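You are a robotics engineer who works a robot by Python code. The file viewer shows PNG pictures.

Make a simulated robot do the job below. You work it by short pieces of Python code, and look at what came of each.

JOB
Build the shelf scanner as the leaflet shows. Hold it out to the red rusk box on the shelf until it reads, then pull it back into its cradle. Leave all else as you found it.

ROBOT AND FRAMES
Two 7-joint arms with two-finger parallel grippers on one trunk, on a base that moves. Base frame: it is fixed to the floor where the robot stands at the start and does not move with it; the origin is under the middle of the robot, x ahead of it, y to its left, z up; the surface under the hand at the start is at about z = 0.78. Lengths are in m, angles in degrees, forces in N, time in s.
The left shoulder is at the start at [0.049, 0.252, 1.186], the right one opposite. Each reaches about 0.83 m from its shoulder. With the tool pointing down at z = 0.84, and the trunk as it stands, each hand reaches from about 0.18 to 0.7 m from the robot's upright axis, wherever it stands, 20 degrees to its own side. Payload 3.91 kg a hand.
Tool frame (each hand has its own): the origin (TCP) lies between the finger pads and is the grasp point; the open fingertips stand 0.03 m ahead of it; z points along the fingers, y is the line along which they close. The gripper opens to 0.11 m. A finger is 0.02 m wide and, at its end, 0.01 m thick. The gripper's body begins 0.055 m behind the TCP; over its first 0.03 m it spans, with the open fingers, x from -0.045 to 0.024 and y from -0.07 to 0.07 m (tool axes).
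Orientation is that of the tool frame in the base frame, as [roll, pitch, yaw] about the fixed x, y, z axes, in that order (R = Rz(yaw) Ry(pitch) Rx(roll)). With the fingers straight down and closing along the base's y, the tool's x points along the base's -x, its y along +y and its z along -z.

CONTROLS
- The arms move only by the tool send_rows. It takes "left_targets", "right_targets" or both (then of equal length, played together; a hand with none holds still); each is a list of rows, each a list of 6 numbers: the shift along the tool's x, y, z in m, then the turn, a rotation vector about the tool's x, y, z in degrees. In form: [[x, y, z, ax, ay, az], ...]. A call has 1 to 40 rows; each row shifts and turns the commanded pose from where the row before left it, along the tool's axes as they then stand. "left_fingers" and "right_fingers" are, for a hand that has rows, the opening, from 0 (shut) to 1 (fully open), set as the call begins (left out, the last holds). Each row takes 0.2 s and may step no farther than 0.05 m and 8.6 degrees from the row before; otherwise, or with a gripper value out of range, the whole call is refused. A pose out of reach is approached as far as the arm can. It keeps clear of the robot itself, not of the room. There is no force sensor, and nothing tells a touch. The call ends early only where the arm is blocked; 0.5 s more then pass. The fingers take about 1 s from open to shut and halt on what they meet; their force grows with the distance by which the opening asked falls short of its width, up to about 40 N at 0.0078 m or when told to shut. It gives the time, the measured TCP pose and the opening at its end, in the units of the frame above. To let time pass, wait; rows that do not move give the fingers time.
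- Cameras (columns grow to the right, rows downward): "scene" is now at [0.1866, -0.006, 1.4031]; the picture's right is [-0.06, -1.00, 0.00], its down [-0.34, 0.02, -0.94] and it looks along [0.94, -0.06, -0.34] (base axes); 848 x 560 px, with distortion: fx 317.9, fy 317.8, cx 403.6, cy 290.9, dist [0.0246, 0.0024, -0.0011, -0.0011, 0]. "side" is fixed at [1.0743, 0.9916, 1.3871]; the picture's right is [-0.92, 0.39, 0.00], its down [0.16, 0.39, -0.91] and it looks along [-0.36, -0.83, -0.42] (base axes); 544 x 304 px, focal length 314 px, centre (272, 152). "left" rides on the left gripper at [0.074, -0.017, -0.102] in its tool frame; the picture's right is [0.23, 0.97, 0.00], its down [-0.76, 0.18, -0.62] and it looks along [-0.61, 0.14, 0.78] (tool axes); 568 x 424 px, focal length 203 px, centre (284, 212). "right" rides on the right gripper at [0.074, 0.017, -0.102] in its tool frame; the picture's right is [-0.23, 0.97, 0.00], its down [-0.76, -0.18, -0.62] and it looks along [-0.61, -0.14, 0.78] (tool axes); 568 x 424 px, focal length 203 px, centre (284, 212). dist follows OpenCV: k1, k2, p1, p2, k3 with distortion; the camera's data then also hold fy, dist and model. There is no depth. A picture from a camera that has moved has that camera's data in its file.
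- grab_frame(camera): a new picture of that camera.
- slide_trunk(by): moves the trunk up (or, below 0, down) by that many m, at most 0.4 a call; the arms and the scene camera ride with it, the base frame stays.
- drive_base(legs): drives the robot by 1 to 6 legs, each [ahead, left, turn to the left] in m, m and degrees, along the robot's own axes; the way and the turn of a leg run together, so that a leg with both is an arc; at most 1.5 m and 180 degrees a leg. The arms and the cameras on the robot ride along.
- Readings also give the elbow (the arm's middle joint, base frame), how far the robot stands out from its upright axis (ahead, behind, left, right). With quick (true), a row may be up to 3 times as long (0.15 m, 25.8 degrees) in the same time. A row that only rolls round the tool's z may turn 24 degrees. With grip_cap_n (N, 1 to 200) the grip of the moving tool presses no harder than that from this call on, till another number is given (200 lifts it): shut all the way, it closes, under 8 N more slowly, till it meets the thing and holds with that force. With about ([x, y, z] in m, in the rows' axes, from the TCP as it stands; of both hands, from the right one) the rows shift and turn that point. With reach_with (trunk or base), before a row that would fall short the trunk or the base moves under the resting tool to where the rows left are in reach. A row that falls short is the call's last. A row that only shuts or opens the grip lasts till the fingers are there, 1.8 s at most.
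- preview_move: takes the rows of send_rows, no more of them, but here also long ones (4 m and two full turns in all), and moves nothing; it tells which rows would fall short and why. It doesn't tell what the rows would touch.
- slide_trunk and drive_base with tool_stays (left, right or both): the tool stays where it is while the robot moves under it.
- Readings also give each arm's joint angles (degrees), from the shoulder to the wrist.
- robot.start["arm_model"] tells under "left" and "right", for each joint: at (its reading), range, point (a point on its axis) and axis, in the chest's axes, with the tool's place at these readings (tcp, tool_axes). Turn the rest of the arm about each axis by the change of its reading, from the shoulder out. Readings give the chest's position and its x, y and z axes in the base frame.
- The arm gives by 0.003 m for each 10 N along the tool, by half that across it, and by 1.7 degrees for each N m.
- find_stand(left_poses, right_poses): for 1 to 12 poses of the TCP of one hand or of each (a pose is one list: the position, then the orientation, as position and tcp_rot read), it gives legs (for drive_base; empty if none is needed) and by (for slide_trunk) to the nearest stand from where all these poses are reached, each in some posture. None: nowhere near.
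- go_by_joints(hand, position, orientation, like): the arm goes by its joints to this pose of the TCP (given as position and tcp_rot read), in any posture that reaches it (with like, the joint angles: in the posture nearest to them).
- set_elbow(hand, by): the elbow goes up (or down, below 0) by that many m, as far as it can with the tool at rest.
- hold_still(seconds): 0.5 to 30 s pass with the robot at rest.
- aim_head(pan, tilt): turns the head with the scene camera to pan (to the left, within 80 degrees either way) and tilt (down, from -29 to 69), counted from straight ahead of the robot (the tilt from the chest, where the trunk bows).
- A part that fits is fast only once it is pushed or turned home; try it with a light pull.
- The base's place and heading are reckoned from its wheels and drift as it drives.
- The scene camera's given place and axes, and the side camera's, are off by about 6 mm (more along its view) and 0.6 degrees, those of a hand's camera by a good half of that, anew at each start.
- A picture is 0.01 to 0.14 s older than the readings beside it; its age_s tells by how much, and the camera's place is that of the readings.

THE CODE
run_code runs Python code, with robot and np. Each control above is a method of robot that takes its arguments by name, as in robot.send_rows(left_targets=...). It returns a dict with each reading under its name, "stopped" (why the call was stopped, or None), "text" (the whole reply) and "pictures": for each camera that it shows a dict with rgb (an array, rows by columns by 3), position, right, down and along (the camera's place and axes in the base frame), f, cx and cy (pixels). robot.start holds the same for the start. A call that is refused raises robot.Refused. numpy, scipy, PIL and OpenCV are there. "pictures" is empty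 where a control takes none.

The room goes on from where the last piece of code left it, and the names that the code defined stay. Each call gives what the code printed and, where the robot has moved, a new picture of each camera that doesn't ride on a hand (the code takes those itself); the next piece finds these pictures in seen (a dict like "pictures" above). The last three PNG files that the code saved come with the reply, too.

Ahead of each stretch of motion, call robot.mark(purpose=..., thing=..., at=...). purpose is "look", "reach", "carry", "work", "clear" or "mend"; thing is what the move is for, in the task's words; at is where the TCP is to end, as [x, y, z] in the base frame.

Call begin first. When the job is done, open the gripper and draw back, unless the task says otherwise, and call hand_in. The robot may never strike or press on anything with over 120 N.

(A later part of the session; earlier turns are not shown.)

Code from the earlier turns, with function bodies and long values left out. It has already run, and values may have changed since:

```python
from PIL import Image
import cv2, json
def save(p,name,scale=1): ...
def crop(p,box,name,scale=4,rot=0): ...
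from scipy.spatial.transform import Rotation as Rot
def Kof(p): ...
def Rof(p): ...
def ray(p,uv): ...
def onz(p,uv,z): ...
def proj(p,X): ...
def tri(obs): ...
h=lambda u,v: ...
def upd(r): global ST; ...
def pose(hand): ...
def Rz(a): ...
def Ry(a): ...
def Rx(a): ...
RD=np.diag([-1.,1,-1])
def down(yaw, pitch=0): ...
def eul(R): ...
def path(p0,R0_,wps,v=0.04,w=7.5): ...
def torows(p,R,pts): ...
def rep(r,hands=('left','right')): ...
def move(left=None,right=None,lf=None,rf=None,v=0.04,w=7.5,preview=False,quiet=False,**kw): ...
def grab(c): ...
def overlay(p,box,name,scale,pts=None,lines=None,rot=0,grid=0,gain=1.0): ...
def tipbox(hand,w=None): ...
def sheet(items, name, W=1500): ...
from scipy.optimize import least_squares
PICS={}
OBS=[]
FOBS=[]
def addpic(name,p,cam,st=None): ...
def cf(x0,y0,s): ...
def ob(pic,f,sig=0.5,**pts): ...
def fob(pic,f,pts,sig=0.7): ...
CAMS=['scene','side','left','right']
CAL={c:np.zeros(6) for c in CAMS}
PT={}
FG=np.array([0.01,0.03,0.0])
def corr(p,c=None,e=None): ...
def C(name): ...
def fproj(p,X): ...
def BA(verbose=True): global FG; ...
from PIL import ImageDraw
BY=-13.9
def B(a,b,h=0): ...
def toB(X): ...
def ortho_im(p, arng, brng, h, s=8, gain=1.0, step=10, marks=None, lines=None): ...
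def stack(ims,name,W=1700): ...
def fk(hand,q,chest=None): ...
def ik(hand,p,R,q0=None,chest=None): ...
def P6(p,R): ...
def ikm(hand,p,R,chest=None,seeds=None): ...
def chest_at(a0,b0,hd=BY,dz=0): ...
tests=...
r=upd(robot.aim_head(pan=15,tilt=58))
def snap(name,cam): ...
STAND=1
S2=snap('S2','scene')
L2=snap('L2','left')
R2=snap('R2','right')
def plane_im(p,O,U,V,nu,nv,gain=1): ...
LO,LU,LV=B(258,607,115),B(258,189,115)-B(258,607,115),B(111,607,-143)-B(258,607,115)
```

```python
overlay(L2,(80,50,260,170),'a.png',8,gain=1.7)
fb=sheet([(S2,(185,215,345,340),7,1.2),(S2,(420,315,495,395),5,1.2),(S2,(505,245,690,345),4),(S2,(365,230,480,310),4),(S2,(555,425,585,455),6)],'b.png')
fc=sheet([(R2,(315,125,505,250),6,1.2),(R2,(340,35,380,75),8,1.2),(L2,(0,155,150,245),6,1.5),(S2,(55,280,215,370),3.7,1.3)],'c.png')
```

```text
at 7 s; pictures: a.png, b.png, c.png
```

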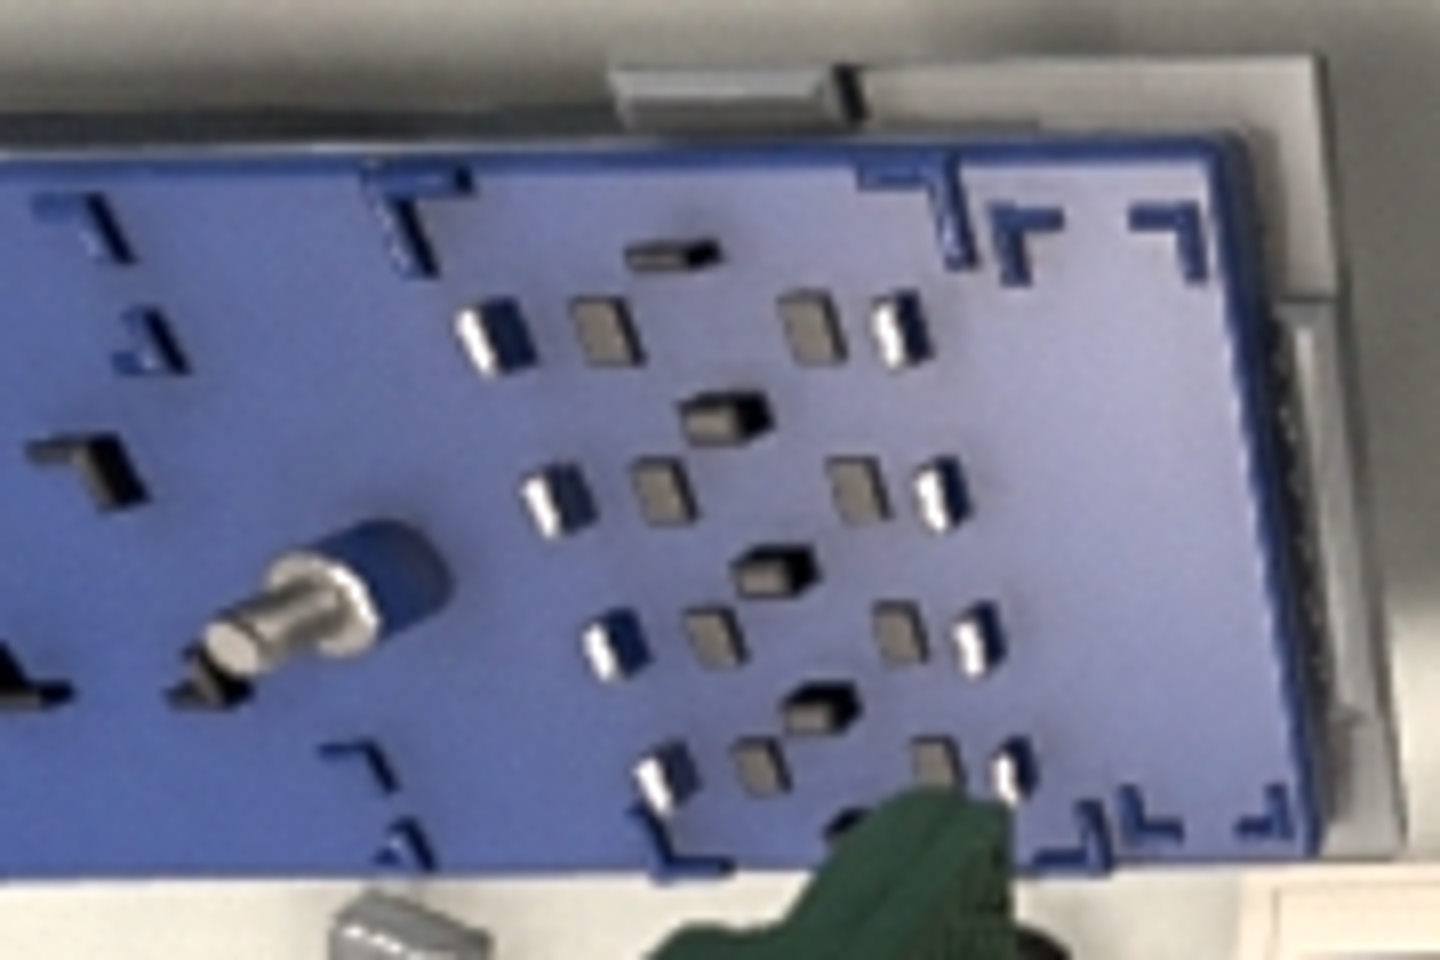

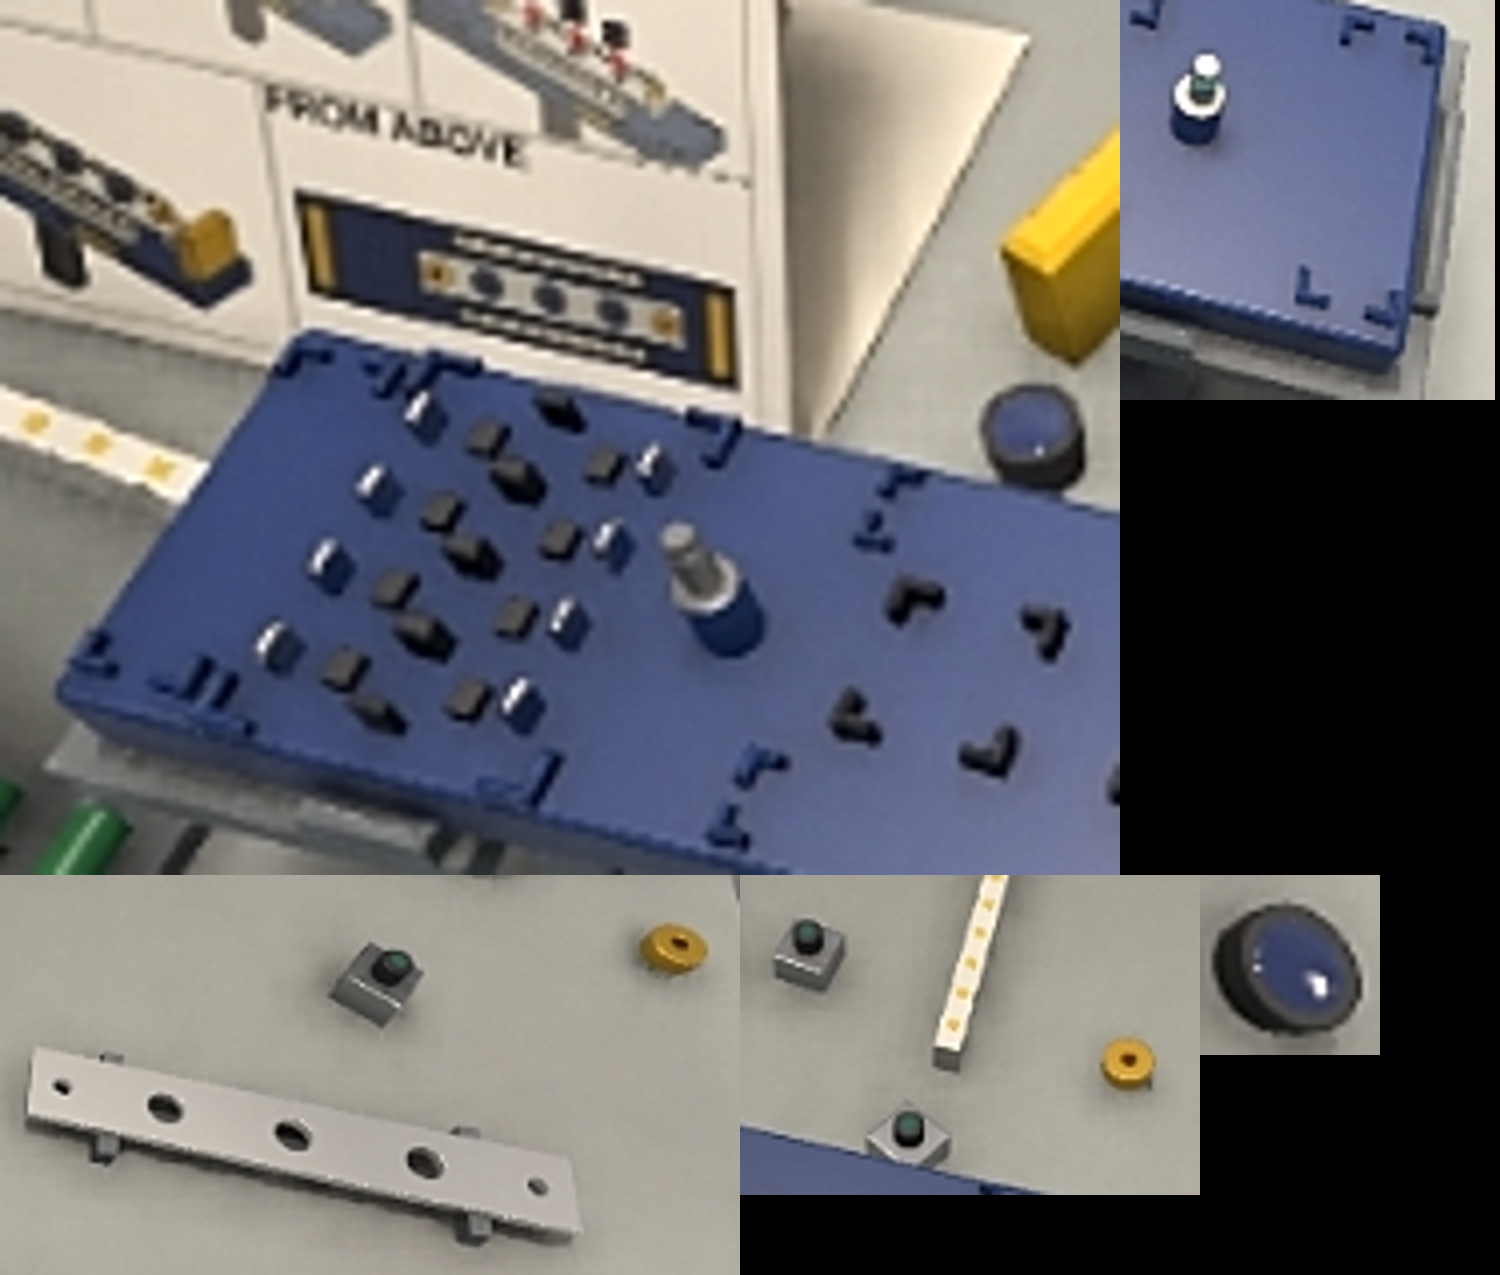

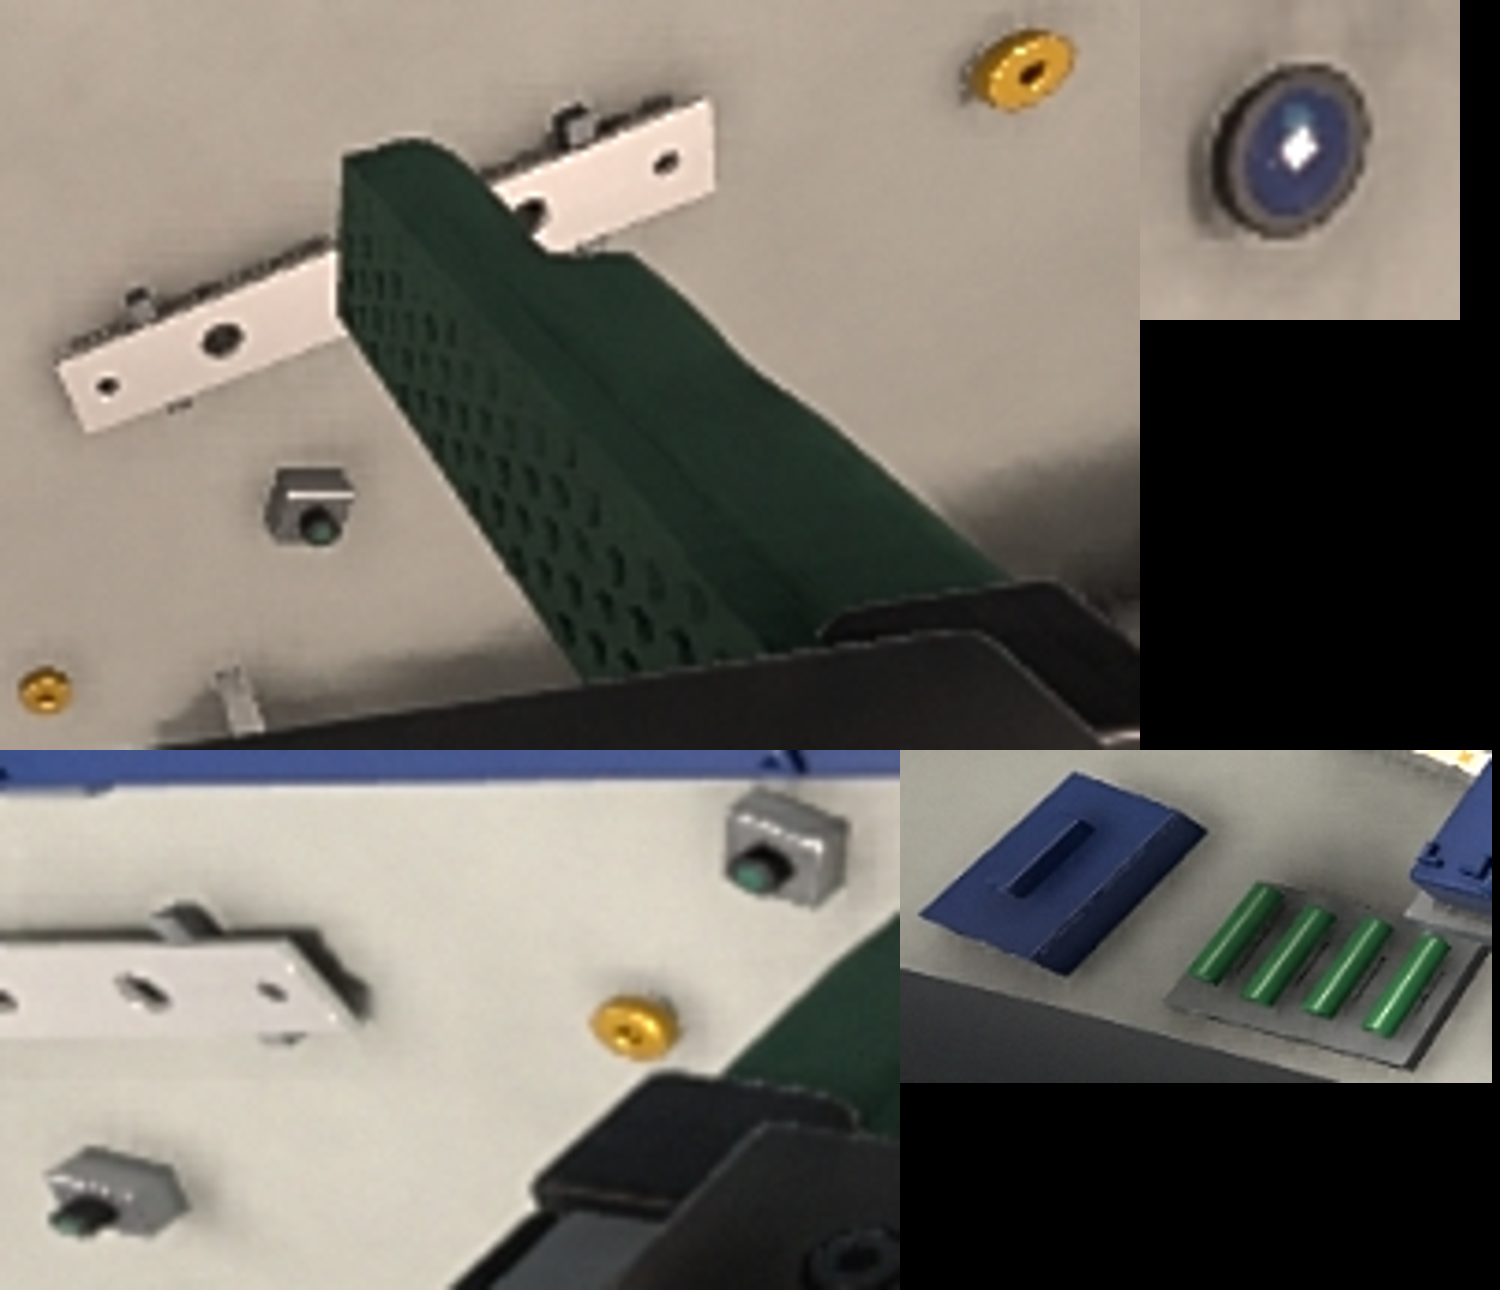

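```python
ob('L2',cf(80,50,8),0.3,pR0=(602,331),pL0=(810,326),pR1=(660,490),pL1=(856,489),pR2=(713,637),pL2=(897,633),pR3=(757,767),postL=(230,647))
ob('L2',cf(80,50,8),0.5,cR0=(476,344),cL0=(888,336),cR1=(541,503),cL1=(930,499),cR2=(599,652),cL2=(967,647),cR3=(651,783),cL3=(1005,777))
ob('S2',fb[0],0.3,pL0=(344,667),pR0=(467,697),pL1=(394,587),pR1=(514,616),pL2=(441,511),pR2=(559,538),pL3=(486,437),pR3=(601,465),postL=(679,537),lens2=(1030,423))
ob('S2',fb[0],0.5,cL0=(268,640),cR0=(514,694),cL1=(322,556),cR1=(563,615),cL2=(371,481),cR2=(606,537),cL3=(418,408),cR3=(649,463))
ob('S2',fb[1],0.3,postR=(1207,65))
ob('S2',fb[2],0.4,h5=(62,1086),h4=(165,1108),h3=(294,1134),h2=(425,1162),h1=(538,1186),mod1=(397,962),nut2=(679,943))
ob('S2',fb[3],0.4,mod3=(806,931),mod2=(909,1122),nut1=(1129,1059));ob('S2',fb[4],lens1=(1298,963))
ob('R2',fc[0],0.3,h1=(107,386),h2=(222,340),h5=(666,162),nut1=(1031,73),mod1=(321,531),nut2=(46,696));ob('R2',fc[1],lens1=(1298,150))
ob('L2',fc[2],0.5,mod2=(750,875),nut1=(627,1033),h5=(272,992),h4=(142,992),mod1=(68,1223))
ob('S2',fc[3],0.6,lidNL=(919,913),lidFL=(1073,771),lidFR=(1172,808),lidNR=(1029,952),trNL=(1164,1001),trNR=(1408,1065))
f180=lambda X,Y:(480-X/7,160-Y/7)
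ob('L2',f180,0.5,lidNL=(58,940),lidFL=(307,436),lidFR=(578,463),lidNR=(381,983),trNL=(722,983),trNR=(1356,969),trFR=(1355,565),trFL=(801,573))
SO={0:np.zeros(3),1:np.zeros(3)}   # stand offsets into the present frame
def corr(p,c=None,so=None):
    c=CAL[p['cam']] if c is None else c
    if 'R' not in p: p['R']=Rof(p)
    q=dict(p);R=p['R']
    pos=np.array(p['position'])+R@c[:3];R2=R@Rot.from_rotvec(c[3:]).as_matrix()
    s=0 if p['cam']=='side' else p.get('stand',0)
    o=(SO if so is None else so)[s]
    Z=np.array([[np.cos(o[2]),-np.sin(o[2]),0],[np.sin(o[2]),np.cos(o[2]),0],[0,0,1]])
    q['position']=Z@pos+[o[0],o[1],0];q['right'],q['down'],q['along']=(Z@R2).T
    if 'tcp' in p: q['tcp']=(Z@p['tcp'][0]+[o[0],o[1],0],Z@p['tcp'][1])
    return q
def BA(verbose=True,show=None):
    global FG
    from scipy.sparse import lil_matrix
    cnt={}
    for o in OBS: cnt[o[1]]=cnt.get(o[1],0)+1
    names=[k for k in cnt if cnt[k]>1]
    for k in names:
        if k not in PT: PT[k]=tri([(C(o[0]),o[2]) for o in OBS if o[1]==k])[0]
    obs=[o for o in OBS if o[1] in names];idx={k:i for i,k in enumerate(names)}
    SO[STAND]=np.zeros(3);sts=[s for s in SO if s!=STAND];n0=27+3*len(sts)
    x0=np.r_[np.concatenate([CAL[c] for c in CAMS]),FG,np.concatenate([SO[s] for s in sts]),np.concatenate([PT[k] for k in names])]
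    by={}
    for o in obs: by.setdefault(o[0],[]).append(o)
    pre={n:([idx[o[1]] for o in os],np.array([o[2] for o in os]),np.array([o[3] for o in os])[:,None]) for n,os in by.items()}
    def res(x):
        cal={c:x[6*i:6*i+6] for i,c in enumerate(CAMS)};fg=x[24:27];P=x[n0:].reshape(-1,3)
        so={s:x[27+3*i:30+3*i] for i,s in enumerate(sts)};so[STAND]=np.zeros(3)
        cp={n:corr(PICS[n],cal[PICS[n]['cam']],so) for n in set(by)|set(o[0] for o in FOBS)}
        r=[]
        for n,(ii,uv,sg) in pre.items(): r.append(((fproj(cp[n],P[ii])-uv)/sg).ravel())
        for n,sx,sy,uv,sig in FOBS:
            p,R=cp[n]['tcp'];X=p+R@np.array([sx*fg[0],sy*(PICS[n]['w']/2+fg[2]),fg[1]])
            r.append((fproj(cp[n],X)[0]-uv)/sig)
        for c in CAMS:
            k=1 if c in('scene','side') else 0.6
            r.append(cal[c]/(k*np.array([.005,.005,.01,.01,.01,.01])))
        r.append((fg-[0.01,0.03,0])/[0.001,0.001,0.0005]);r.append(x[27:n0]/0.03)
        return np.concatenate(r)
    s=least_squares(res,x0,loss='soft_l1',f_scale=2,x_scale=0.001,max_nfev=25)
    x=s.x;cov=np.linalg.inv(s.jac.T@s.jac);sd=np.sqrt(np.diag(cov))
    for i,c in enumerate(CAMS):
        CAL[c]=x[6*i:6*i+6];print(c,np.round(CAL[c][:3]*1000,1),np.round(np.degrees(CAL[c][3:]),2),'+-',np.round(sd[6*i:6*i+3]*1000,1),np.round(np.degrees(sd[6*i+3:6*i+6]),2))
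    for i,st in enumerate(sts): SO[st]=x[27+3*i:30+3*i];print('stand',st,SO[st][:2]*1000,np.degrees(SO[st][2]))
    FG=x[24:27];print('finger',FG,'rms',np.sqrt(np.mean(s.fun**2)))
    for k in names: PT[k]=x[n0+3*idx[k]:n0+3+3*idx[k]]
    for k in names:
        bad=[(o[0],)+tuple(np.round(fproj(C(o[0]),PT[k])[0]-o[2],1).tolist()) for o in obs if o[1]==k and np.abs(fproj(C(o[0]),PT[k])[0]-o[2]).max()>1.0]
        if verbose or bad or (show and k.startswith(show)): print(k,np.round(toB(PT[k]),1),np.round(sd[n0+3*idx[k]:n0+3+3*idx[k]]*1000,1),bad)
BA()
```

```text
scene [ 1.  -7.1  6.2] [-0.16  0.45 -0.02] +- [1.1 1.1 1.1] [0.14 0.08 0.04]
side [ 0.2  0.7 -1.1] [-0.02 -0.18  0.25] +- [3.9 4.2 3.3] [0.18 0.17 0.24]
left [-0.5 -0.3 -4.5] [-0.62 -0.17  0.18] +- [0.4 0.8 1.3] [0.09 0.08 0.06]
right [-3.3  1.   6.7] [ 0.17 -0.26 -0.06] +- [0.4 0.8 1.1] [0.11 0.1  0.05]
stand 0 [ 0.8351 -1.1601] 0.15005834283197686
finger [0.0099 0.0278 0.0011] rms 0.6405020460830644
postR [  -1.2 -110.5   38.3] [0.8 0.8 1.4] [('R0', 1.1, -0.6)]
postL [ -2.3 109.   37.3] [0.7 0.6 1.3] [('R0', -0.2, -1.7), ('SD', 0.1, -1.1)]
mod2 [ 135.1  -37.3 -117.2] [0.9 0.9 1.7] []
lens2 [ 137.8  122.1 -124.5] [1.6 1.1 2.5] [('R0', 1.2, 0.9)]
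NR [ -49.3 -175.5    1.5] [1.1 1.  2.1] [('R0', 1.0, -1.3)]
FR [  46.9 -174.9    1.4] [1.6 1.1 2.4] [('L0', -0.5, 1.1)]
NL [-52.  235.1   0.4] [2.1 2.8 3.6] []
FL [ 43.8 235.7   1.6] [3.9 5.  5.7] []
mod3 [ 236.6   45.9 -114.9] [2.1 1.1 2.7] []
nut1 [ 214.4 -136.5 -134.4] [0.9 1.  1.6] []
h1 [ 191.8 -477.8 -132.2] [1.1 1.2 1.7] []
h2 [ 191.9 -427.9 -132.9] [1.  1.1 1.6] []
h3 [ 190.5 -367.3 -131.8] [1.2 1.2 2. ] []
h4 [ 190.5 -307.4 -131.8] [0.8 1.  1.5] []
h5 [ 190.6 -257.7 -132.1] [0.8 0.9 1.5] []
mod1 [ 300.2 -414.1 -117.7] [1.  1.1 1.6] []
nut2 [ 365.9 -567.6 -135.3] [1.6 1.8 2. ] []
lens1 [ -52.5 -350.  -130.4] [0.7 0.8 1.6] []
trNR [ -95.9  296.2 -141.7] [0.8 0.7 1.9] []
trNL [ -97.2  424.9 -140.5] [0.9 0.8 2. ] []
trFR [ -27.3  296.4 -138.9] [0.9 0.7 2. ] []
trFL [ -27.5  426.1 -140. ] [1.  0.8 2.2] []
lidNL [ -89.   554.3 -127.5] [1.  1.1 2.1] []
lidFL [  -0.2  545.4 -126.6] [1.1 1.  2.1] [('SD', 1.7, 0.1)]
lidNR [ -95.6  487.3 -126.7] [0.9 0.9 2. ] [('S2', 0.1, 1.2)]
lidFR [  -7.7  478.3 -124.9] [1.1 0.9 2. ] []
pR0 [-32.6 153.2   2.9] [0.7 0.6 1.4] []
pL0 [-32.8 181.1   2.4] [0.7 0.5 1.4] []
pR1 [-12.9 153.3   2.8] [0.7 0.6 1.4] []
pL1 [-12.7 181.1   2.5] [0.7 0.6 1.4] []
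pR2 [  7.3 153.5   2.9] [0.7 0.6 1.4] []
pL2 [  7.1 181.2   2.6] [0.7 0.6 1.4] []
pR3 [ 26.9 153.4   3.3] [0.7 0.6 1.4] []
cR0 [-32.3 139.9  10. ] [0.7 0.7 1.5] []
cL0 [-33.  194.3   9.5] [0.8 0.6 1.6] []
cR1 [-12.8 139.6   9.3] [0.7 0.7 1.5] []
cL1 [-12.9 194.2   9.7] [0.8 0.6 1.6] []
cR2 [  7.1 139.8   9.7] [0.8 0.7 1.5] []
cL2 [  6.9 194.1   9.9] [0.8 0.7 1.6] []
cR3 [ 26.8 139.7   9.7] [0.8 0.8 1.6] []
cL3 [ 26.7 194.5   9.5] [0.9 0.7 1.7] []
at 7 s; pictures: none, as the robot has not moved
```

```python
BO=B(-1.8,-0.7,0.5);BY=-13.55
for k in('postR','postL','pR0','pL0','pR2','pL2','cR0','cL3'): print(k,np.round(toB(PT[k]),1))
from scipy.spatial import ConvexHull
def hull2(p,X):
    uv=fproj(p,X);return uv[ConvexHull(uv).vertices]
def sdist(poly,pts):
    e=np.roll(poly,-1,0)-poly;n=np.c_[e[:,1],-e[:,0]];n/=np.linalg.norm(n,axis=1)[:,None]
    return ((pts[:,None,:]-poly[None])*n[None]).sum(2).max(1)
def cyl(c,ax,L,r,n=24):
    ax=np.array(ax,float);u=np.cross(ax,[0,0,1.]) if abs(ax[2])<.9 else np.array([1.,0,0]);u=u-ax*(u@ax);u/=np.linalg.norm(u);v=np.cross(ax,u)
    t=np.linspace(0,2*np.pi,n,endpoint=False)[:,None];ring=r*(np.cos(t)*u+np.sin(t)*v)
    return np.r_[c+ring+ax*L/2,c+ring-ax*L/2]
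def contour(p,score,thr,uv0,rad=40,s=4):
    x0,y0=max(0,int(uv0[0])-rad),max(0,int(uv0[1])-rad)
    sub=p['rgb'][y0:y0+2*rad,x0:x0+2*rad].astype(np.float32)
    sc=cv2.resize(score(sub),None,fx=s,fy=s,interpolation=cv2.INTER_CUBIC)
    cs,_=cv2.findContours((sc>thr).astype(np.uint8),cv2.RETR_EXTERNAL,cv2.CHAIN_APPROX_NONE)
    q=((uv0[0]-x0)*s,(uv0[1]-y0)*s)
    c=max(cs,key=lambda c:cv2.pointPolygonTest(c,q,True))
    return (c[:,0,:]+0.5)/s+[x0,y0]
green=lambda im:(im[...,1]-0.5*(im[...,0]+im[...,2]))/(im.sum(2)/3+30)
def cellX(x): return cyl(B(*x[:3]),Rz(BY+x[3])@[1,0,0],x[4]/1000,x[5]/2000)
CELL=[]
for b0 in(313,345,377,409):
    x0=np.array([-62,b0,-130,0,50,14.])
    data=[]
    for n in('L1','L2','S1','S2','SD'):
        p=C(n);data.append((p,contour(p,green,0.16,fproj(p,B(*x0[:3]))[0])[::3]))
    s=least_squares(lambda x:np.concatenate([sdist(hull2(p,cellX(x)),c) for p,c in data]),x0,loss='soft_l1',f_scale=0.4)
    print(np.round(s.x,1),np.sqrt(np.mean(s.fun**2)));CELL.append(s.x)
def hl(p,X):
    h=hull2(p,X);return np.r_[h,h[:1]]
def view(p,box,scale,polys=(),gain=1.,pts=(),rot=0):
    rgb=np.clip(p['rgb'].astype(float)*gain,0,255).astype(np.uint8)
    im=Image.fromarray(rgb).crop(box);im=im.resize((int(im.width*scale),int(im.height*scale)),Image.BICUBIC)
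    d=ImageDraw.Draw(im)
    for pl in polys: d.line([((u-box[0])*scale,(v-box[1])*scale) for u,v in pl],fill=(255,0,255))
    for u,v in pts:
        x,y=(u-box[0])*scale,(v-box[1])*scale;d.line([x-4,y,x+4,y],fill=(255,0,0));d.line([x,y-4,x,y+4],fill=(255,0,0))
    return im.rotate(rot,expand=True) if rot else im
def around(p,X,r):
    u,v=fproj(p,X)[0];r=(r,r) if np.isscalar(r) else r
    return (int(u)-r[0],int(v)-r[1],int(u)+r[0],int(v)+r[1])
stack([view(C(n),around(C(n),B(-62,361,-130),(50,35)),8,[hl(C(n),cellX(x)) for x in CELL],1.5) for n in('L1','L2','S2','SD')],'a.png')
# finger outline in tool axes
p=C('R2');tp,tR=p['tcp']
for uv in[(345,158),(410,140),(440,147),(545,252),(632,256),(745,362),(1005,580)]:
    d=ray(p,fc[0](*uv))[0]@tR;o=(p['position']-tp)@tR;t=(0.01-o[0])/d[0];print(np.round((o+t*d)*1000,1))
```

```text
postR [  -0.1 -109.8   37.8]
postL [  0.2 109.7  36.8]
pR0 [-29.9 154.1   2.4]
pL0 [-29.9 182.    1.9]
pR2 [ 10.1 154.1   2.4]
pL2 [ 10.  181.8   2.1]
cR0 [-29.6 140.8   9.5]
cL3 [ 29.7 195.    9. ]
[ -58.5  314.1 -133.7   -0.4   49.4   14.2] 3.7591016651248146
[ -57.2  346.5 -132.9   -0.4   48.6   14.2] 2.2873760155675833
[ -58.5  377.4 -131.7   -0.4   49.1   14.1] 3.5223907492277147
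[ -54.6  409.7 -132.7    0.    49.    13.8] 0.40785421453967025
[10.  55.  26.4]
[10.  61.8 27.4]
[10.  63.7 24.4]
[10.  63.4  0.6]
[10.  68.8 -2.7]
[ 10.   68.3 -19.6]
[ 10.   68.7 -43.9]
at 7 s; pictures: a.png
```

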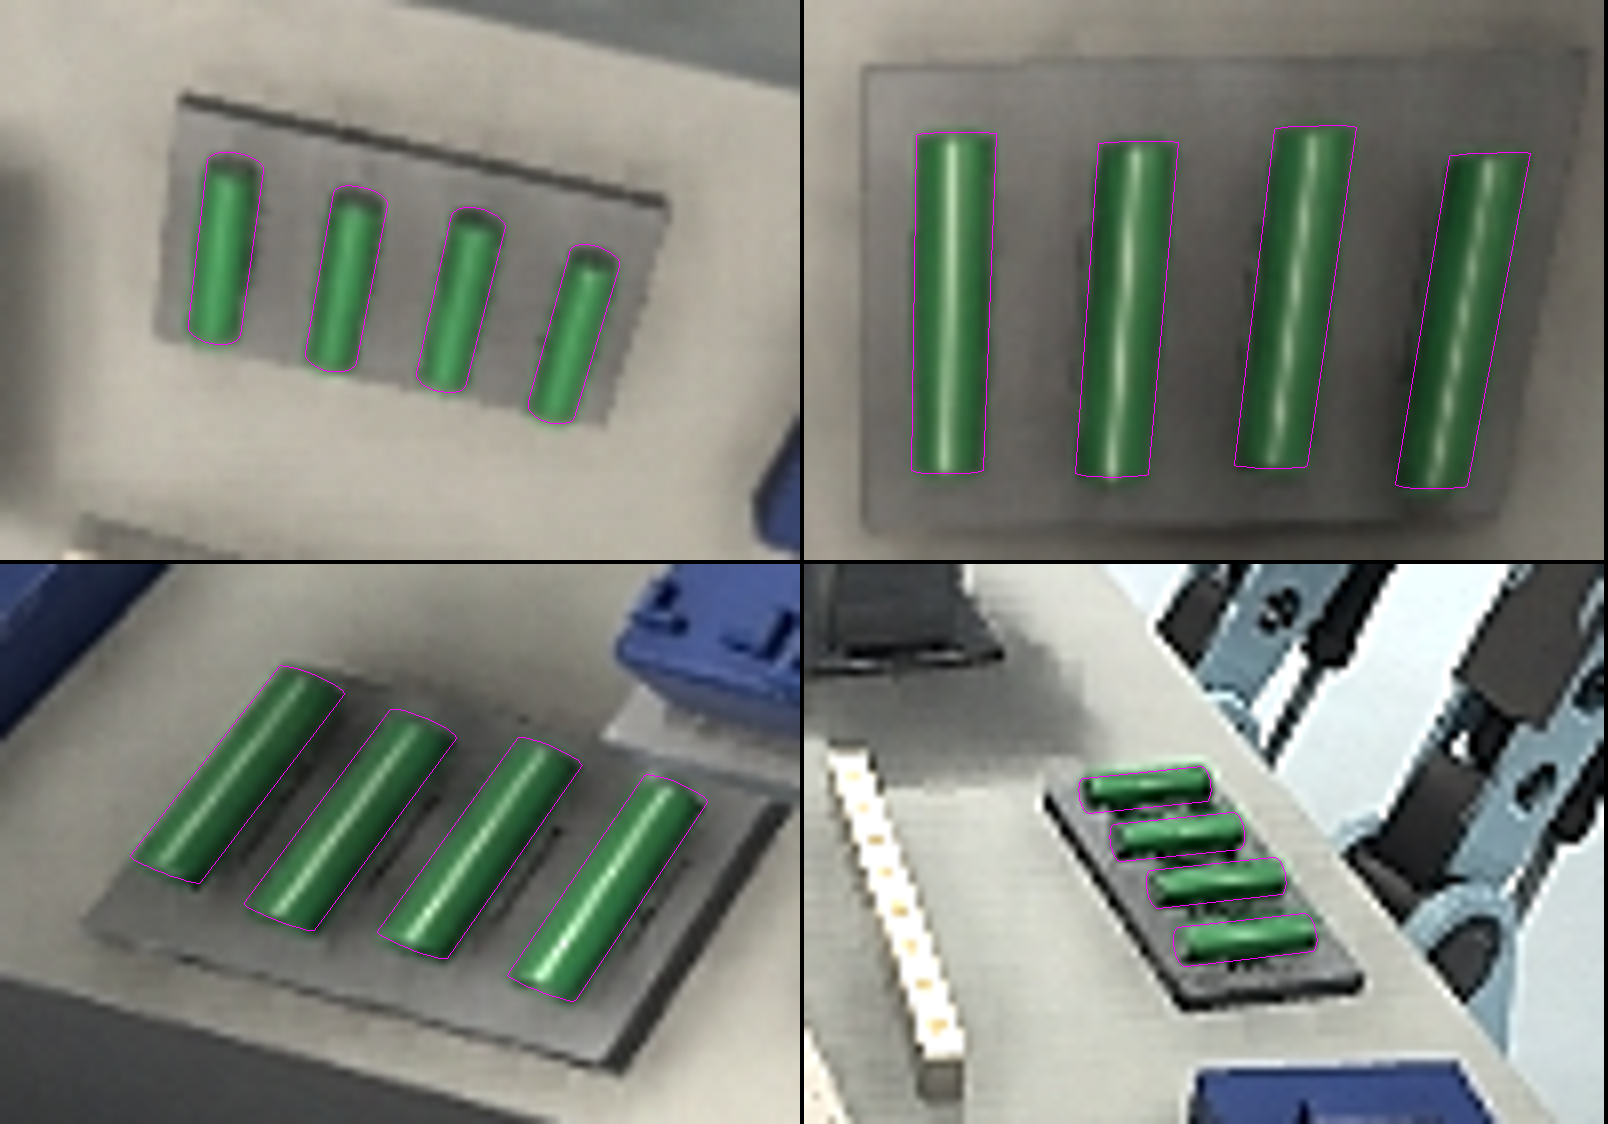

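```python
def DB(yaw,pitch=0): return down(BY+yaw,pitch)
TIP=0.029
def tcp_for(tipB,R,back=0): return B(*tipB)-R[:,2]*(TIP+back/1000)
def where(hand):
    p,R=pose(hand);rv=Rot.from_matrix(R@DB(0).T)
    return np.round(toB(p+R[:,2]*TIP),1),np.round(rv.as_euler('xyz',degrees=True),1)
Rc=DB(90,-20)
wl=[(tcp_for((-58,314,-133),Rc,40),Rc)]
move(left=wl+[(tcp_for((-58,314,-133),Rc,0),Rc)],preview=True)
robot.mark(purpose='reach',thing='cell 1',at=tcp_for((-58,314,-133),Rc).tolist())
r=move(left=wl,lf=0.6);print(where('left'),toB(wl[0][0]+Rc[:,2]*TIP))
L3=snap('L3','left');p=C('L3')
view(p,(130,20,440,280),4.5,[hl(p,cellX(x)) for x in CELL],1.6).save('a.png')
```

```text
every row is in reach
t=10.3 stopped=None
 left [0.4906, 0.3607, 0.8616] [-180.0, -20.2, -103.9] w=0.0659 q=[97.0, 99.8, -104.4, 114.6, -77.7, 58.9, -84.0]
(array([-57.6, 329.1, -96.1]), array([ 4.9, 19.6, 90.5])) [-58.     327.6808 -95.4123]
at 10 s; pictures: scene, side, a.png
```

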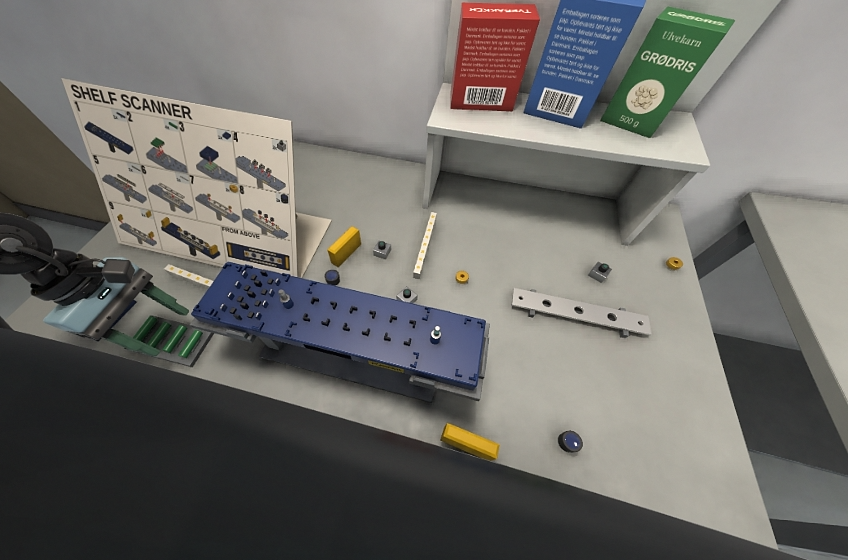

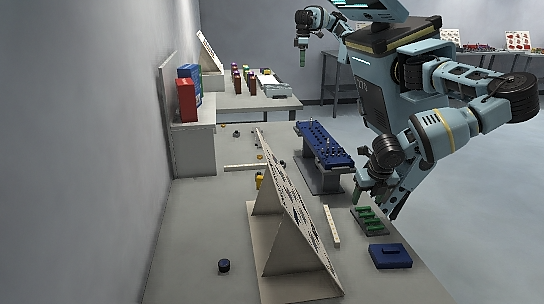

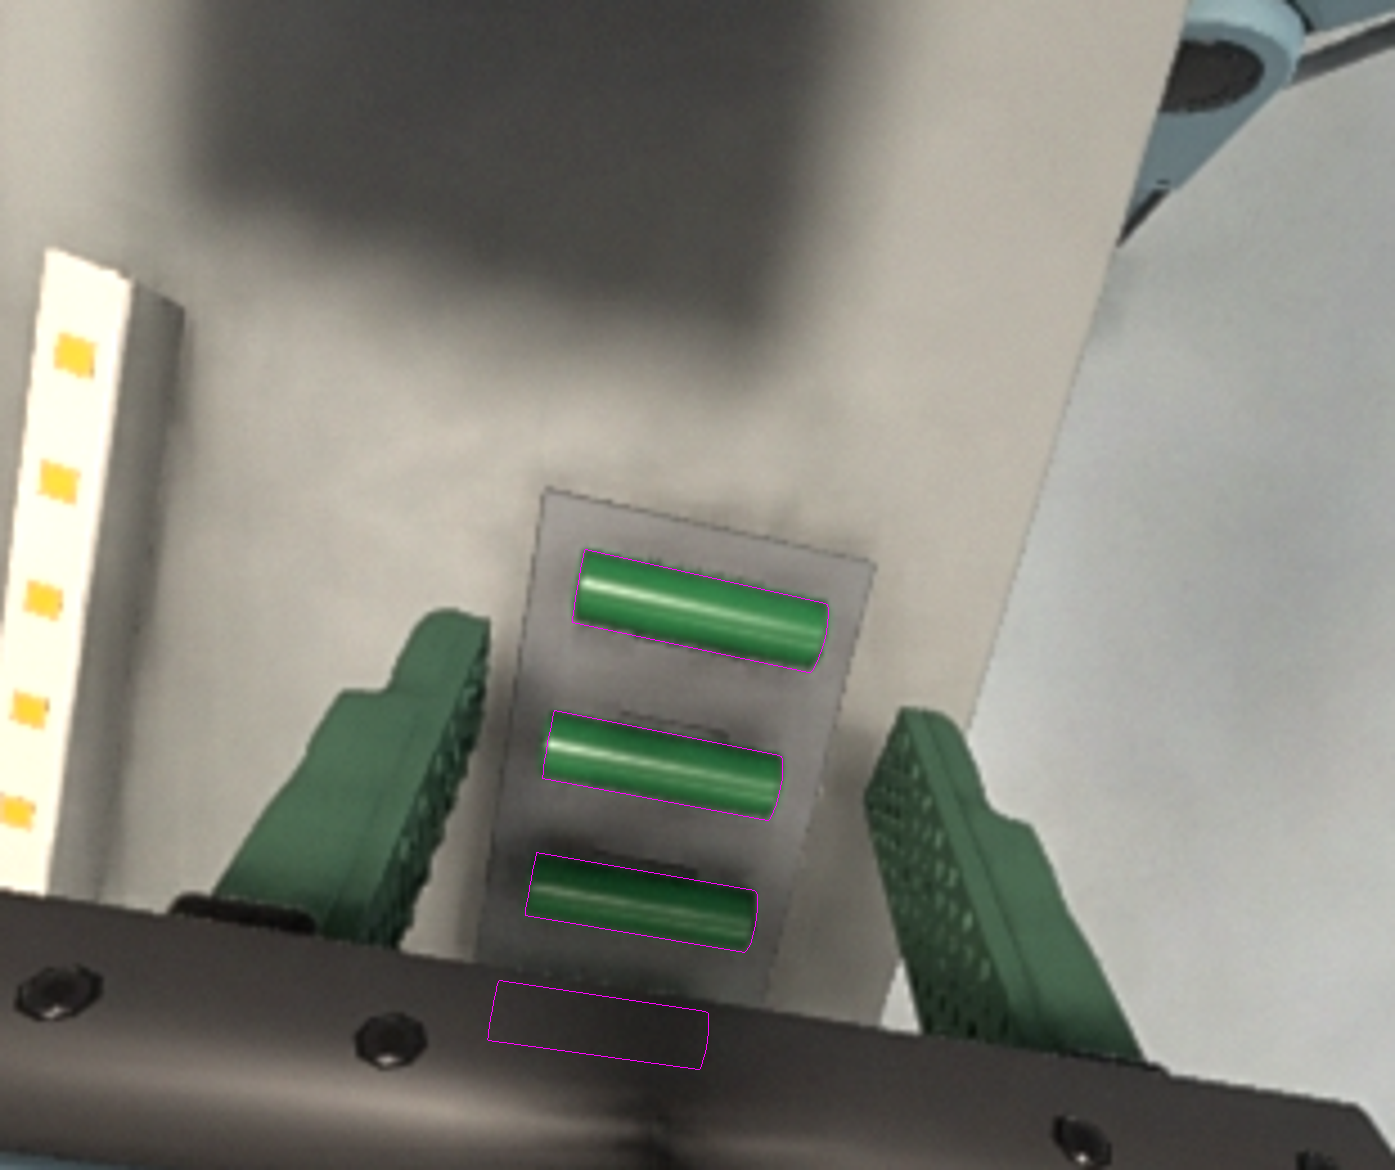

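```python
def where(hand):
    p,R=pose(hand);rv=Rot.from_matrix(Rz(-BY)@R@RD.T)
    return np.round(toB(p+R[:,2]*TIP),1),np.round(rv.as_euler('xyz',degrees=True),1)
f=cf(130,20,4.5)
ob('L3',f,0.4,trFR=(546,487),trNR=(877,564))
fob('L3',f,{(1,-1):(490,622),(1,1):(903,708),(-1,1):(864,800)})
BA(False)
def fitcells(pics,idx=range(4)):
    for i in idx:
        x0=CELL[i];data=[]
        for n in pics:
            if n=='L3' and i==3: continue
            p=C(n);c=contour(p,green,0.16,fproj(p,B(*x0[:3]))[0],60)[::3]
            data.append((p,c[np.abs(sdist(hull2(p,cellX(x0)),c))<1.5]))
        s=least_squares(lambda x:np.concatenate([sdist(hull2(p,cellX(x)),c) for p,c in data]),x0,loss='soft_l1',f_scale=0.4)
        print(np.round(s.x,1),np.sqrt(np.mean(s.fun**2)));CELL[i]=s.x
fitcells(['L1','L2','L3','S1','S2','SD'])
for k in('postR','postL','pR0','pL0','pR2','pL2','cR0','cL3','trFR','trNR'): print(k,np.round(toB(PT[k]),1))
```

```text
scene [ 1.3 -7.1  5.3] [-0.15  0.39 -0.02] +- [1.  1.1 1. ] [0.14 0.07 0.04]
side [ 0.7  0.3 -1.2] [-0.02 -0.18  0.16] +- [3.9 4.2 3.3] [0.18 0.17 0.24]
left [-0.3  0.  -5.4] [-0.59 -0.14  0.17] +- [0.3 0.6 1.1] [0.09 0.06 0.05]
right [-3.4  0.9  6.2] [ 0.16 -0.23 -0.05] +- [0.4 0.7 1. ] [0.11 0.1  0.05]
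stand 0 [ 1.0132 -1.1913] 0.15063231621455783
finger [0.0099 0.0281 0.0014] rms 0.6649187476224793
postR [  -0.4 -109.8   38.5] [0.7 0.7 1.3] [('R0', 1.1, -0.6)]
postL [ -0.1 109.7  37.5] [0.4 0.5 1.2] [('R0', -0.1, -1.7), ('SD', 0.1, -1.1)]
lens2 [ 140.1  122.2 -124.4] [1.5 1.  2.5] [('R0', 1.3, 0.9)]
NR [ -48.8 -174.4    1.7] [1.  1.  2.1] [('R0', 0.9, -1.3)]
FR [  47.4 -174.4    1.6] [1.6 1.  2.4] [('L0', -0.5, 1.1)]
lidFL [   4.2  546.2 -125.9] [0.8 0.9 2. ] [('SD', 1.7, 0.1)]
lidNR [ -91.4  488.6 -125.9] [0.6 0.8 2. ] [('S2', 0.2, 1.2)]
[ -58.6  313.6 -131.7   -0.2   49.5   13.7] 0.34216493374766827
[ -57.1  346.4 -131.9   -0.2   49.5   13.7] 0.3895748602652276
[ -58.5  377.9 -131.7   -0.1   49.5   13.7] 0.3351710052149932
[ -55.1  409.9 -131.7    0.    49.1   13.7] 0.3365259919182361
postR [  -0.4 -109.8   38.5]
postL [ -0.1 109.7  37.5]
pR0 [-30.3 154.2   3.1]
pL0 [-30.3 182.2   2.7]
pR2 [  9.7 154.3   3.1]
pL2 [  9.6 182.    2.9]
cR0 [-30.  140.9  10.2]
cL3 [ 29.3 195.2   9.7]
trFR [ -24.3  297.1 -138.2]
trNR [ -93.3  297.3 -140. ]
at 10 s; pictures: none, as the robot has not moved
```

```python
BO=B(-0.3,0.1,0.7)
for c in CELL: c[:3]-=[-0.3,0.1,0.7]
def grip(hand,val,n=1,**kw):
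    r=upd(robot.send_rows(**{hand+'_targets':[[0.]*6]*n,hand+'_fingers':val},**kw));rep(r,[hand]);print(where(hand));return r
r=move(left=[(tcp_for(CELL[0][:3],Rc,0),Rc,0.015)]);print(where('left'),CELL[0][:3])
L4=snap('L4','left');p=C('L4')
ims=[view(p,(170,100,400,260),5,[hl(p,cellX(x)) for x in CELL],1.6)]
stack(ims,'a.png')
```

```text
t=11.3 stopped=None
 left [0.4857, 0.3453, 0.8277] [179.9, -19.7, -103.3] w=0.0659 q=[93.4, 95.9, -107.5, 114.2, -81.0, 51.9, -81.0]
(array([ -58.4,  313.1, -130.8]), array([ 0.1, 19.7, 90.3])) [ -58.347   313.5443 -132.3719]
at 11 s; pictures: scene, side, a.png
```

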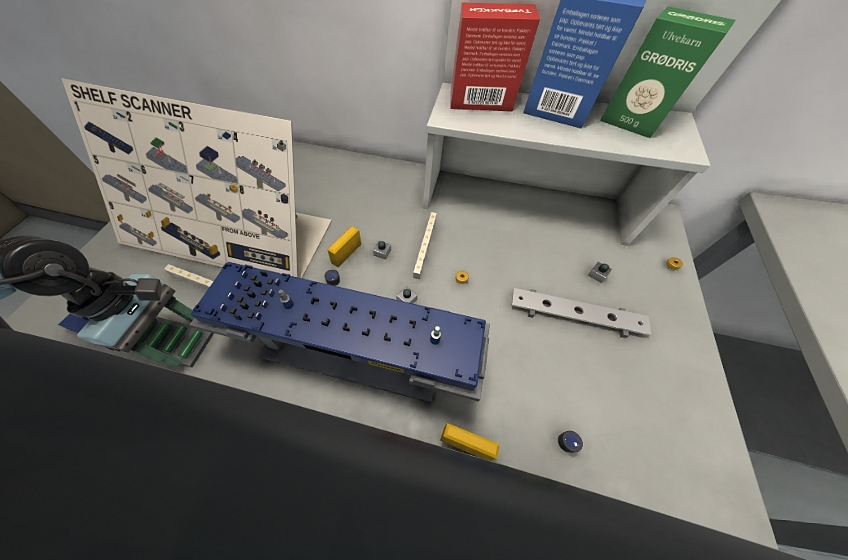

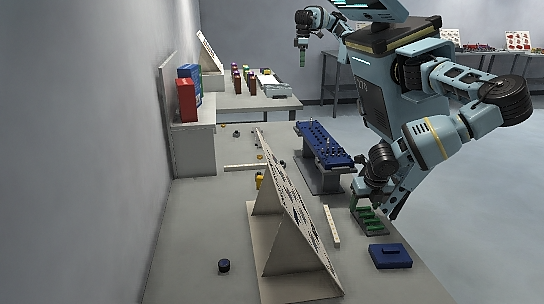

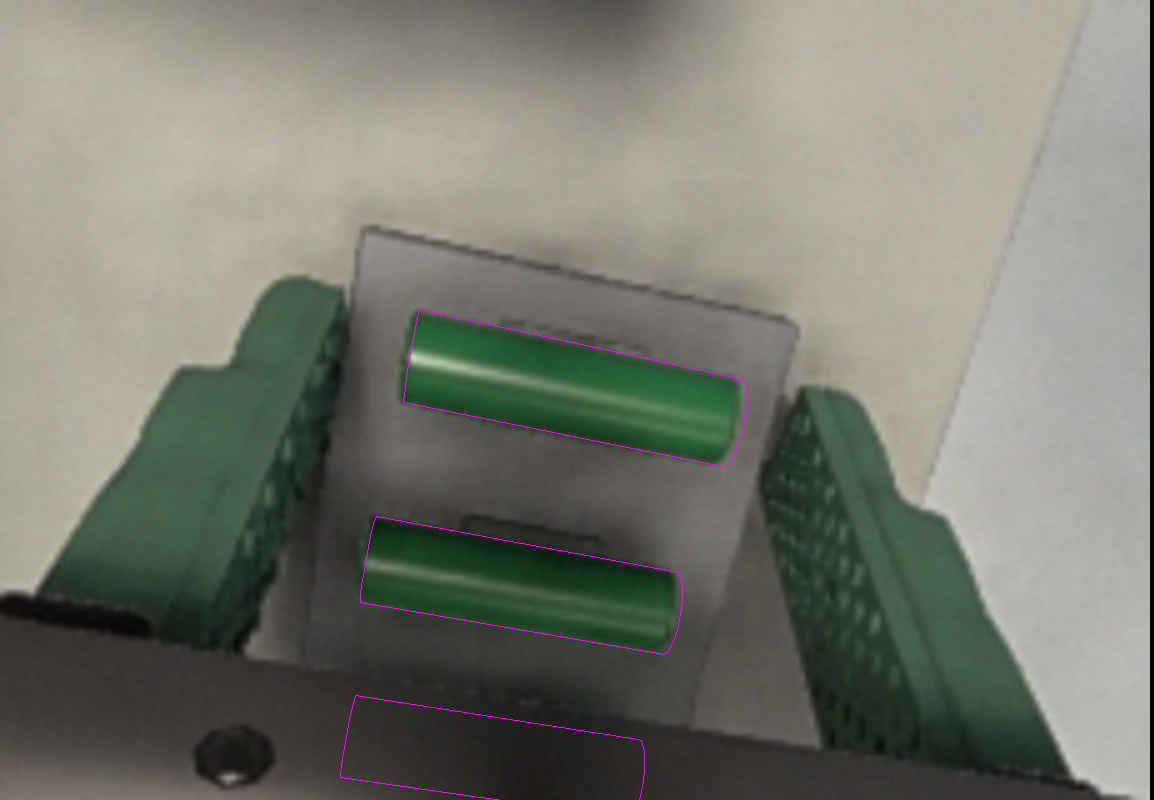

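```python
for n in('L0','L1','L2','L3','L4','R0','R1','R2'):
    p=PICS[n];tp,tR=p['tcp']
    print(n,np.round(tR.T@(p['position']-tp)*1000,2),np.round(Rot.from_matrix(tR.T@Rof(p)).as_euler('xyz',degrees=True),2))
for i in range(3):
    g=robot.grab_frame(camera='left');print(g.keys(),g['pictures']['left']['position'],g['pictures']['left']['along'])
print(L4['position'],L4['along']);print(r['text'])
```

```text
L0 [  75.8   -16.28 -100.27] [-38.54  -0.11  76.88]
L1 [  72.4   -15.42 -102.41] [-38.54  -0.07  76.81]
L2 [  72.63  -14.64 -102.01] [-38.48   0.03  77.04]
L3 [  73.02  -16.95 -102.6 ] [-38.49   0.08  76.81]
L4 [  70.54  -17.21 -100.11] [-38.6    0.13  76.88]
R0 [  73.37   16.4  -100.17] [-38.68  -0.06 103.09]
R1 [  74.49   18.29 -102.13] [-38.47  -0.04 103.19]
R2 [  74.39   17.51 -101.7 ] [-38.54  -0.11 103.17]
dict_keys(['stopped', 'text', 'taken', 'pictures']) [0.4951 0.3095 0.9457] [-0.0699  0.3333 -0.9402]
dict_keys(['stopped', 'text', 'taken', 'pictures']) [0.4951 0.3095 0.9457] [-0.0699  0.3333 -0.9402]
dict_keys(['stopped', 'text', 'taken', 'pictures']) [0.4951 0.3095 0.9457] [-0.0699  0.3333 -0.9402]
[0.4951 0.3095 0.9457] [-0.0699  0.3333 -0.9402]
clock: 11.3
left_position: [0.4857, 0.3453, 0.8277]
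left_tcp_rot: [179.9, -19.7, -103.3]
left_grip_width: 0.0659
left_joint angles: [93.4, 95.9, -107.5, 114.2, -81.0, 51.9, -81.0]
left_elbow: [0.2788, 0.5344, 1.1808]
right_position: [0.3037, -0.4489, 1.1485]
right_tcp_rot: [179.9, 0.1, 152.8]
right_grip_width: 0.1101
right_joint angles: [25.7, 109.0, 19.4, 132.5, -60.2, 93.5, -120.6]
right_elbow: [0.031, -0.5903, 1.3053]
left joints allow a turn about the tool's z of: [90.0, -250.0]
trunk travel left (down, up): [-0.446, 0.068]
robot x, y, heading: [0.0936, -0.0227, -13.8]
stands out: [0.353, 0.28, 0.648, 0.642]
chest position: [0.1278, -0.0316, 1.1921]
chest axes: [[0.9035, -0.2222, -0.3664], [0.2388, 0.9711, 0.0], [0.3558, -0.0875, 0.9305]]
head pan, tilt: [15.0, 58.0]
at 11 s; pictures: none, as the robot has not moved
```

```python
MNT={'left':(np.array([73.7,-17.1,-101.7])/1000,Rot.from_euler('xyz',[-38.53,0,76.87],degrees=True).as_matrix()),
     'right':(np.array([73.7,17.1,-101.7])/1000,Rot.from_euler('xyz',[-38.53,0,103.13],degrees=True).as_matrix())}
def tcp_from(p,hand):
    t,Rm=MNT[hand];R=Rof(p)@Rm.T
    return np.array(p['position'])-R@t,R
for n in('L0','L1','L2','L3','L4','R0','R1','R2'):
    p=PICS[n];a,Rr=tcp_from(p,p['cam']);print(n,a,np.round(eul(Rr),2),'read',p['tcp'][0],np.round(eul(p['tcp'][1]),1))
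a3,R3=tcp_from(PICS['L3'],'left');a4,R4=tcp_from(PICS['L4'],'left')
print('moved',(a4-a3)*1000,'commanded',(tcp_for(CELL[0][:3],Rc,0)-PICS['L3']['tcp'][0])*1000)
print('aim3',wl[0][0],'aim4',tcp_for(CELL[0][:3],Rc,0))
a2,R2_=tcp_from(PICS['L2'],'left');print('moved',(a3-a2)*1000,'commanded',(wl[0][0]-PICS['L2']['tcp'][0])*1000)
a0,_=tcp_from(PICS['L0'],'left');a1,_=tcp_from(PICS['L1'],'left');print('moved',(a1-a0)*1000,'commanded',(np.array([0.36,0.42,1.08])-PICS['L0']['tcp'][0])*1000)
a0,_=tcp_from(PICS['R0'],'right');a1,_=tcp_from(PICS['R1'],'right');print('moved',(a1-a0)*1000,'commanded',(np.array([0.30,-0.36,1.15])-PICS['R0']['tcp'][0])*1000)
```

```text
L0 [0.2915 0.0619 1.3002] [-179.79    0.04  179.99] read [0.2935 0.0613 1.3016] [-179.9    0.  -180. ]
L1 [0.3596 0.4217 1.0804] [179.76   0.12 166.66] read [0.3579 0.4204 1.0797] [179.7   0.1 166.6]
L2 [0.5482 0.2991 1.0805] [179.78   0.14 152.73] read [0.5462 0.2975 1.0802] [179.8   0.2 152.9]
L3 [0.4904 0.3616 0.8622] [ 179.91  -20.26 -103.83] read [0.4906 0.3607 0.8616] [-180.   -20.2 -103.9]
L4 [0.4862 0.3478 0.8252] [ 179.76  -19.66 -103.31] read [0.4857 0.3453 0.8277] [ 179.9  -19.7 -103.3]
R0 [ 0.3711 -0.2234  1.253 ] [-179.9     0.04 -179.96] read [ 0.3705 -0.2226  1.2543] [180.   -0.1 180. ]
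R1 [ 0.2998 -0.3605  1.1494] [-179.98    0.03  166.54] read [ 0.3005 -0.3618  1.1491] [-180.     0.1  166.6]
R2 [ 0.3031 -0.4485  1.1485] [-179.99    0.08  152.76] read [ 0.3037 -0.449   1.1485] [179.9   0.1 152.8]
moved [ -4.2904 -13.7792 -36.9976] commanded [ -4.7213 -14.8497 -35.5208]
aim3 [0.4898 0.3593 0.8623] aim4 [0.4859 0.3459 0.8261]
moved [ -57.706    62.5046 -218.2539] commanded [ -56.4036   61.8445 -217.8612]
moved [  68.0902  359.7831 -219.7603] commanded [  66.5  358.7 -221.6]
moved [ -71.2346 -137.118  -103.528 ] commanded [ -70.5 -137.4 -104.3]
at 11 s; pictures: none, as the robot has not moved
```

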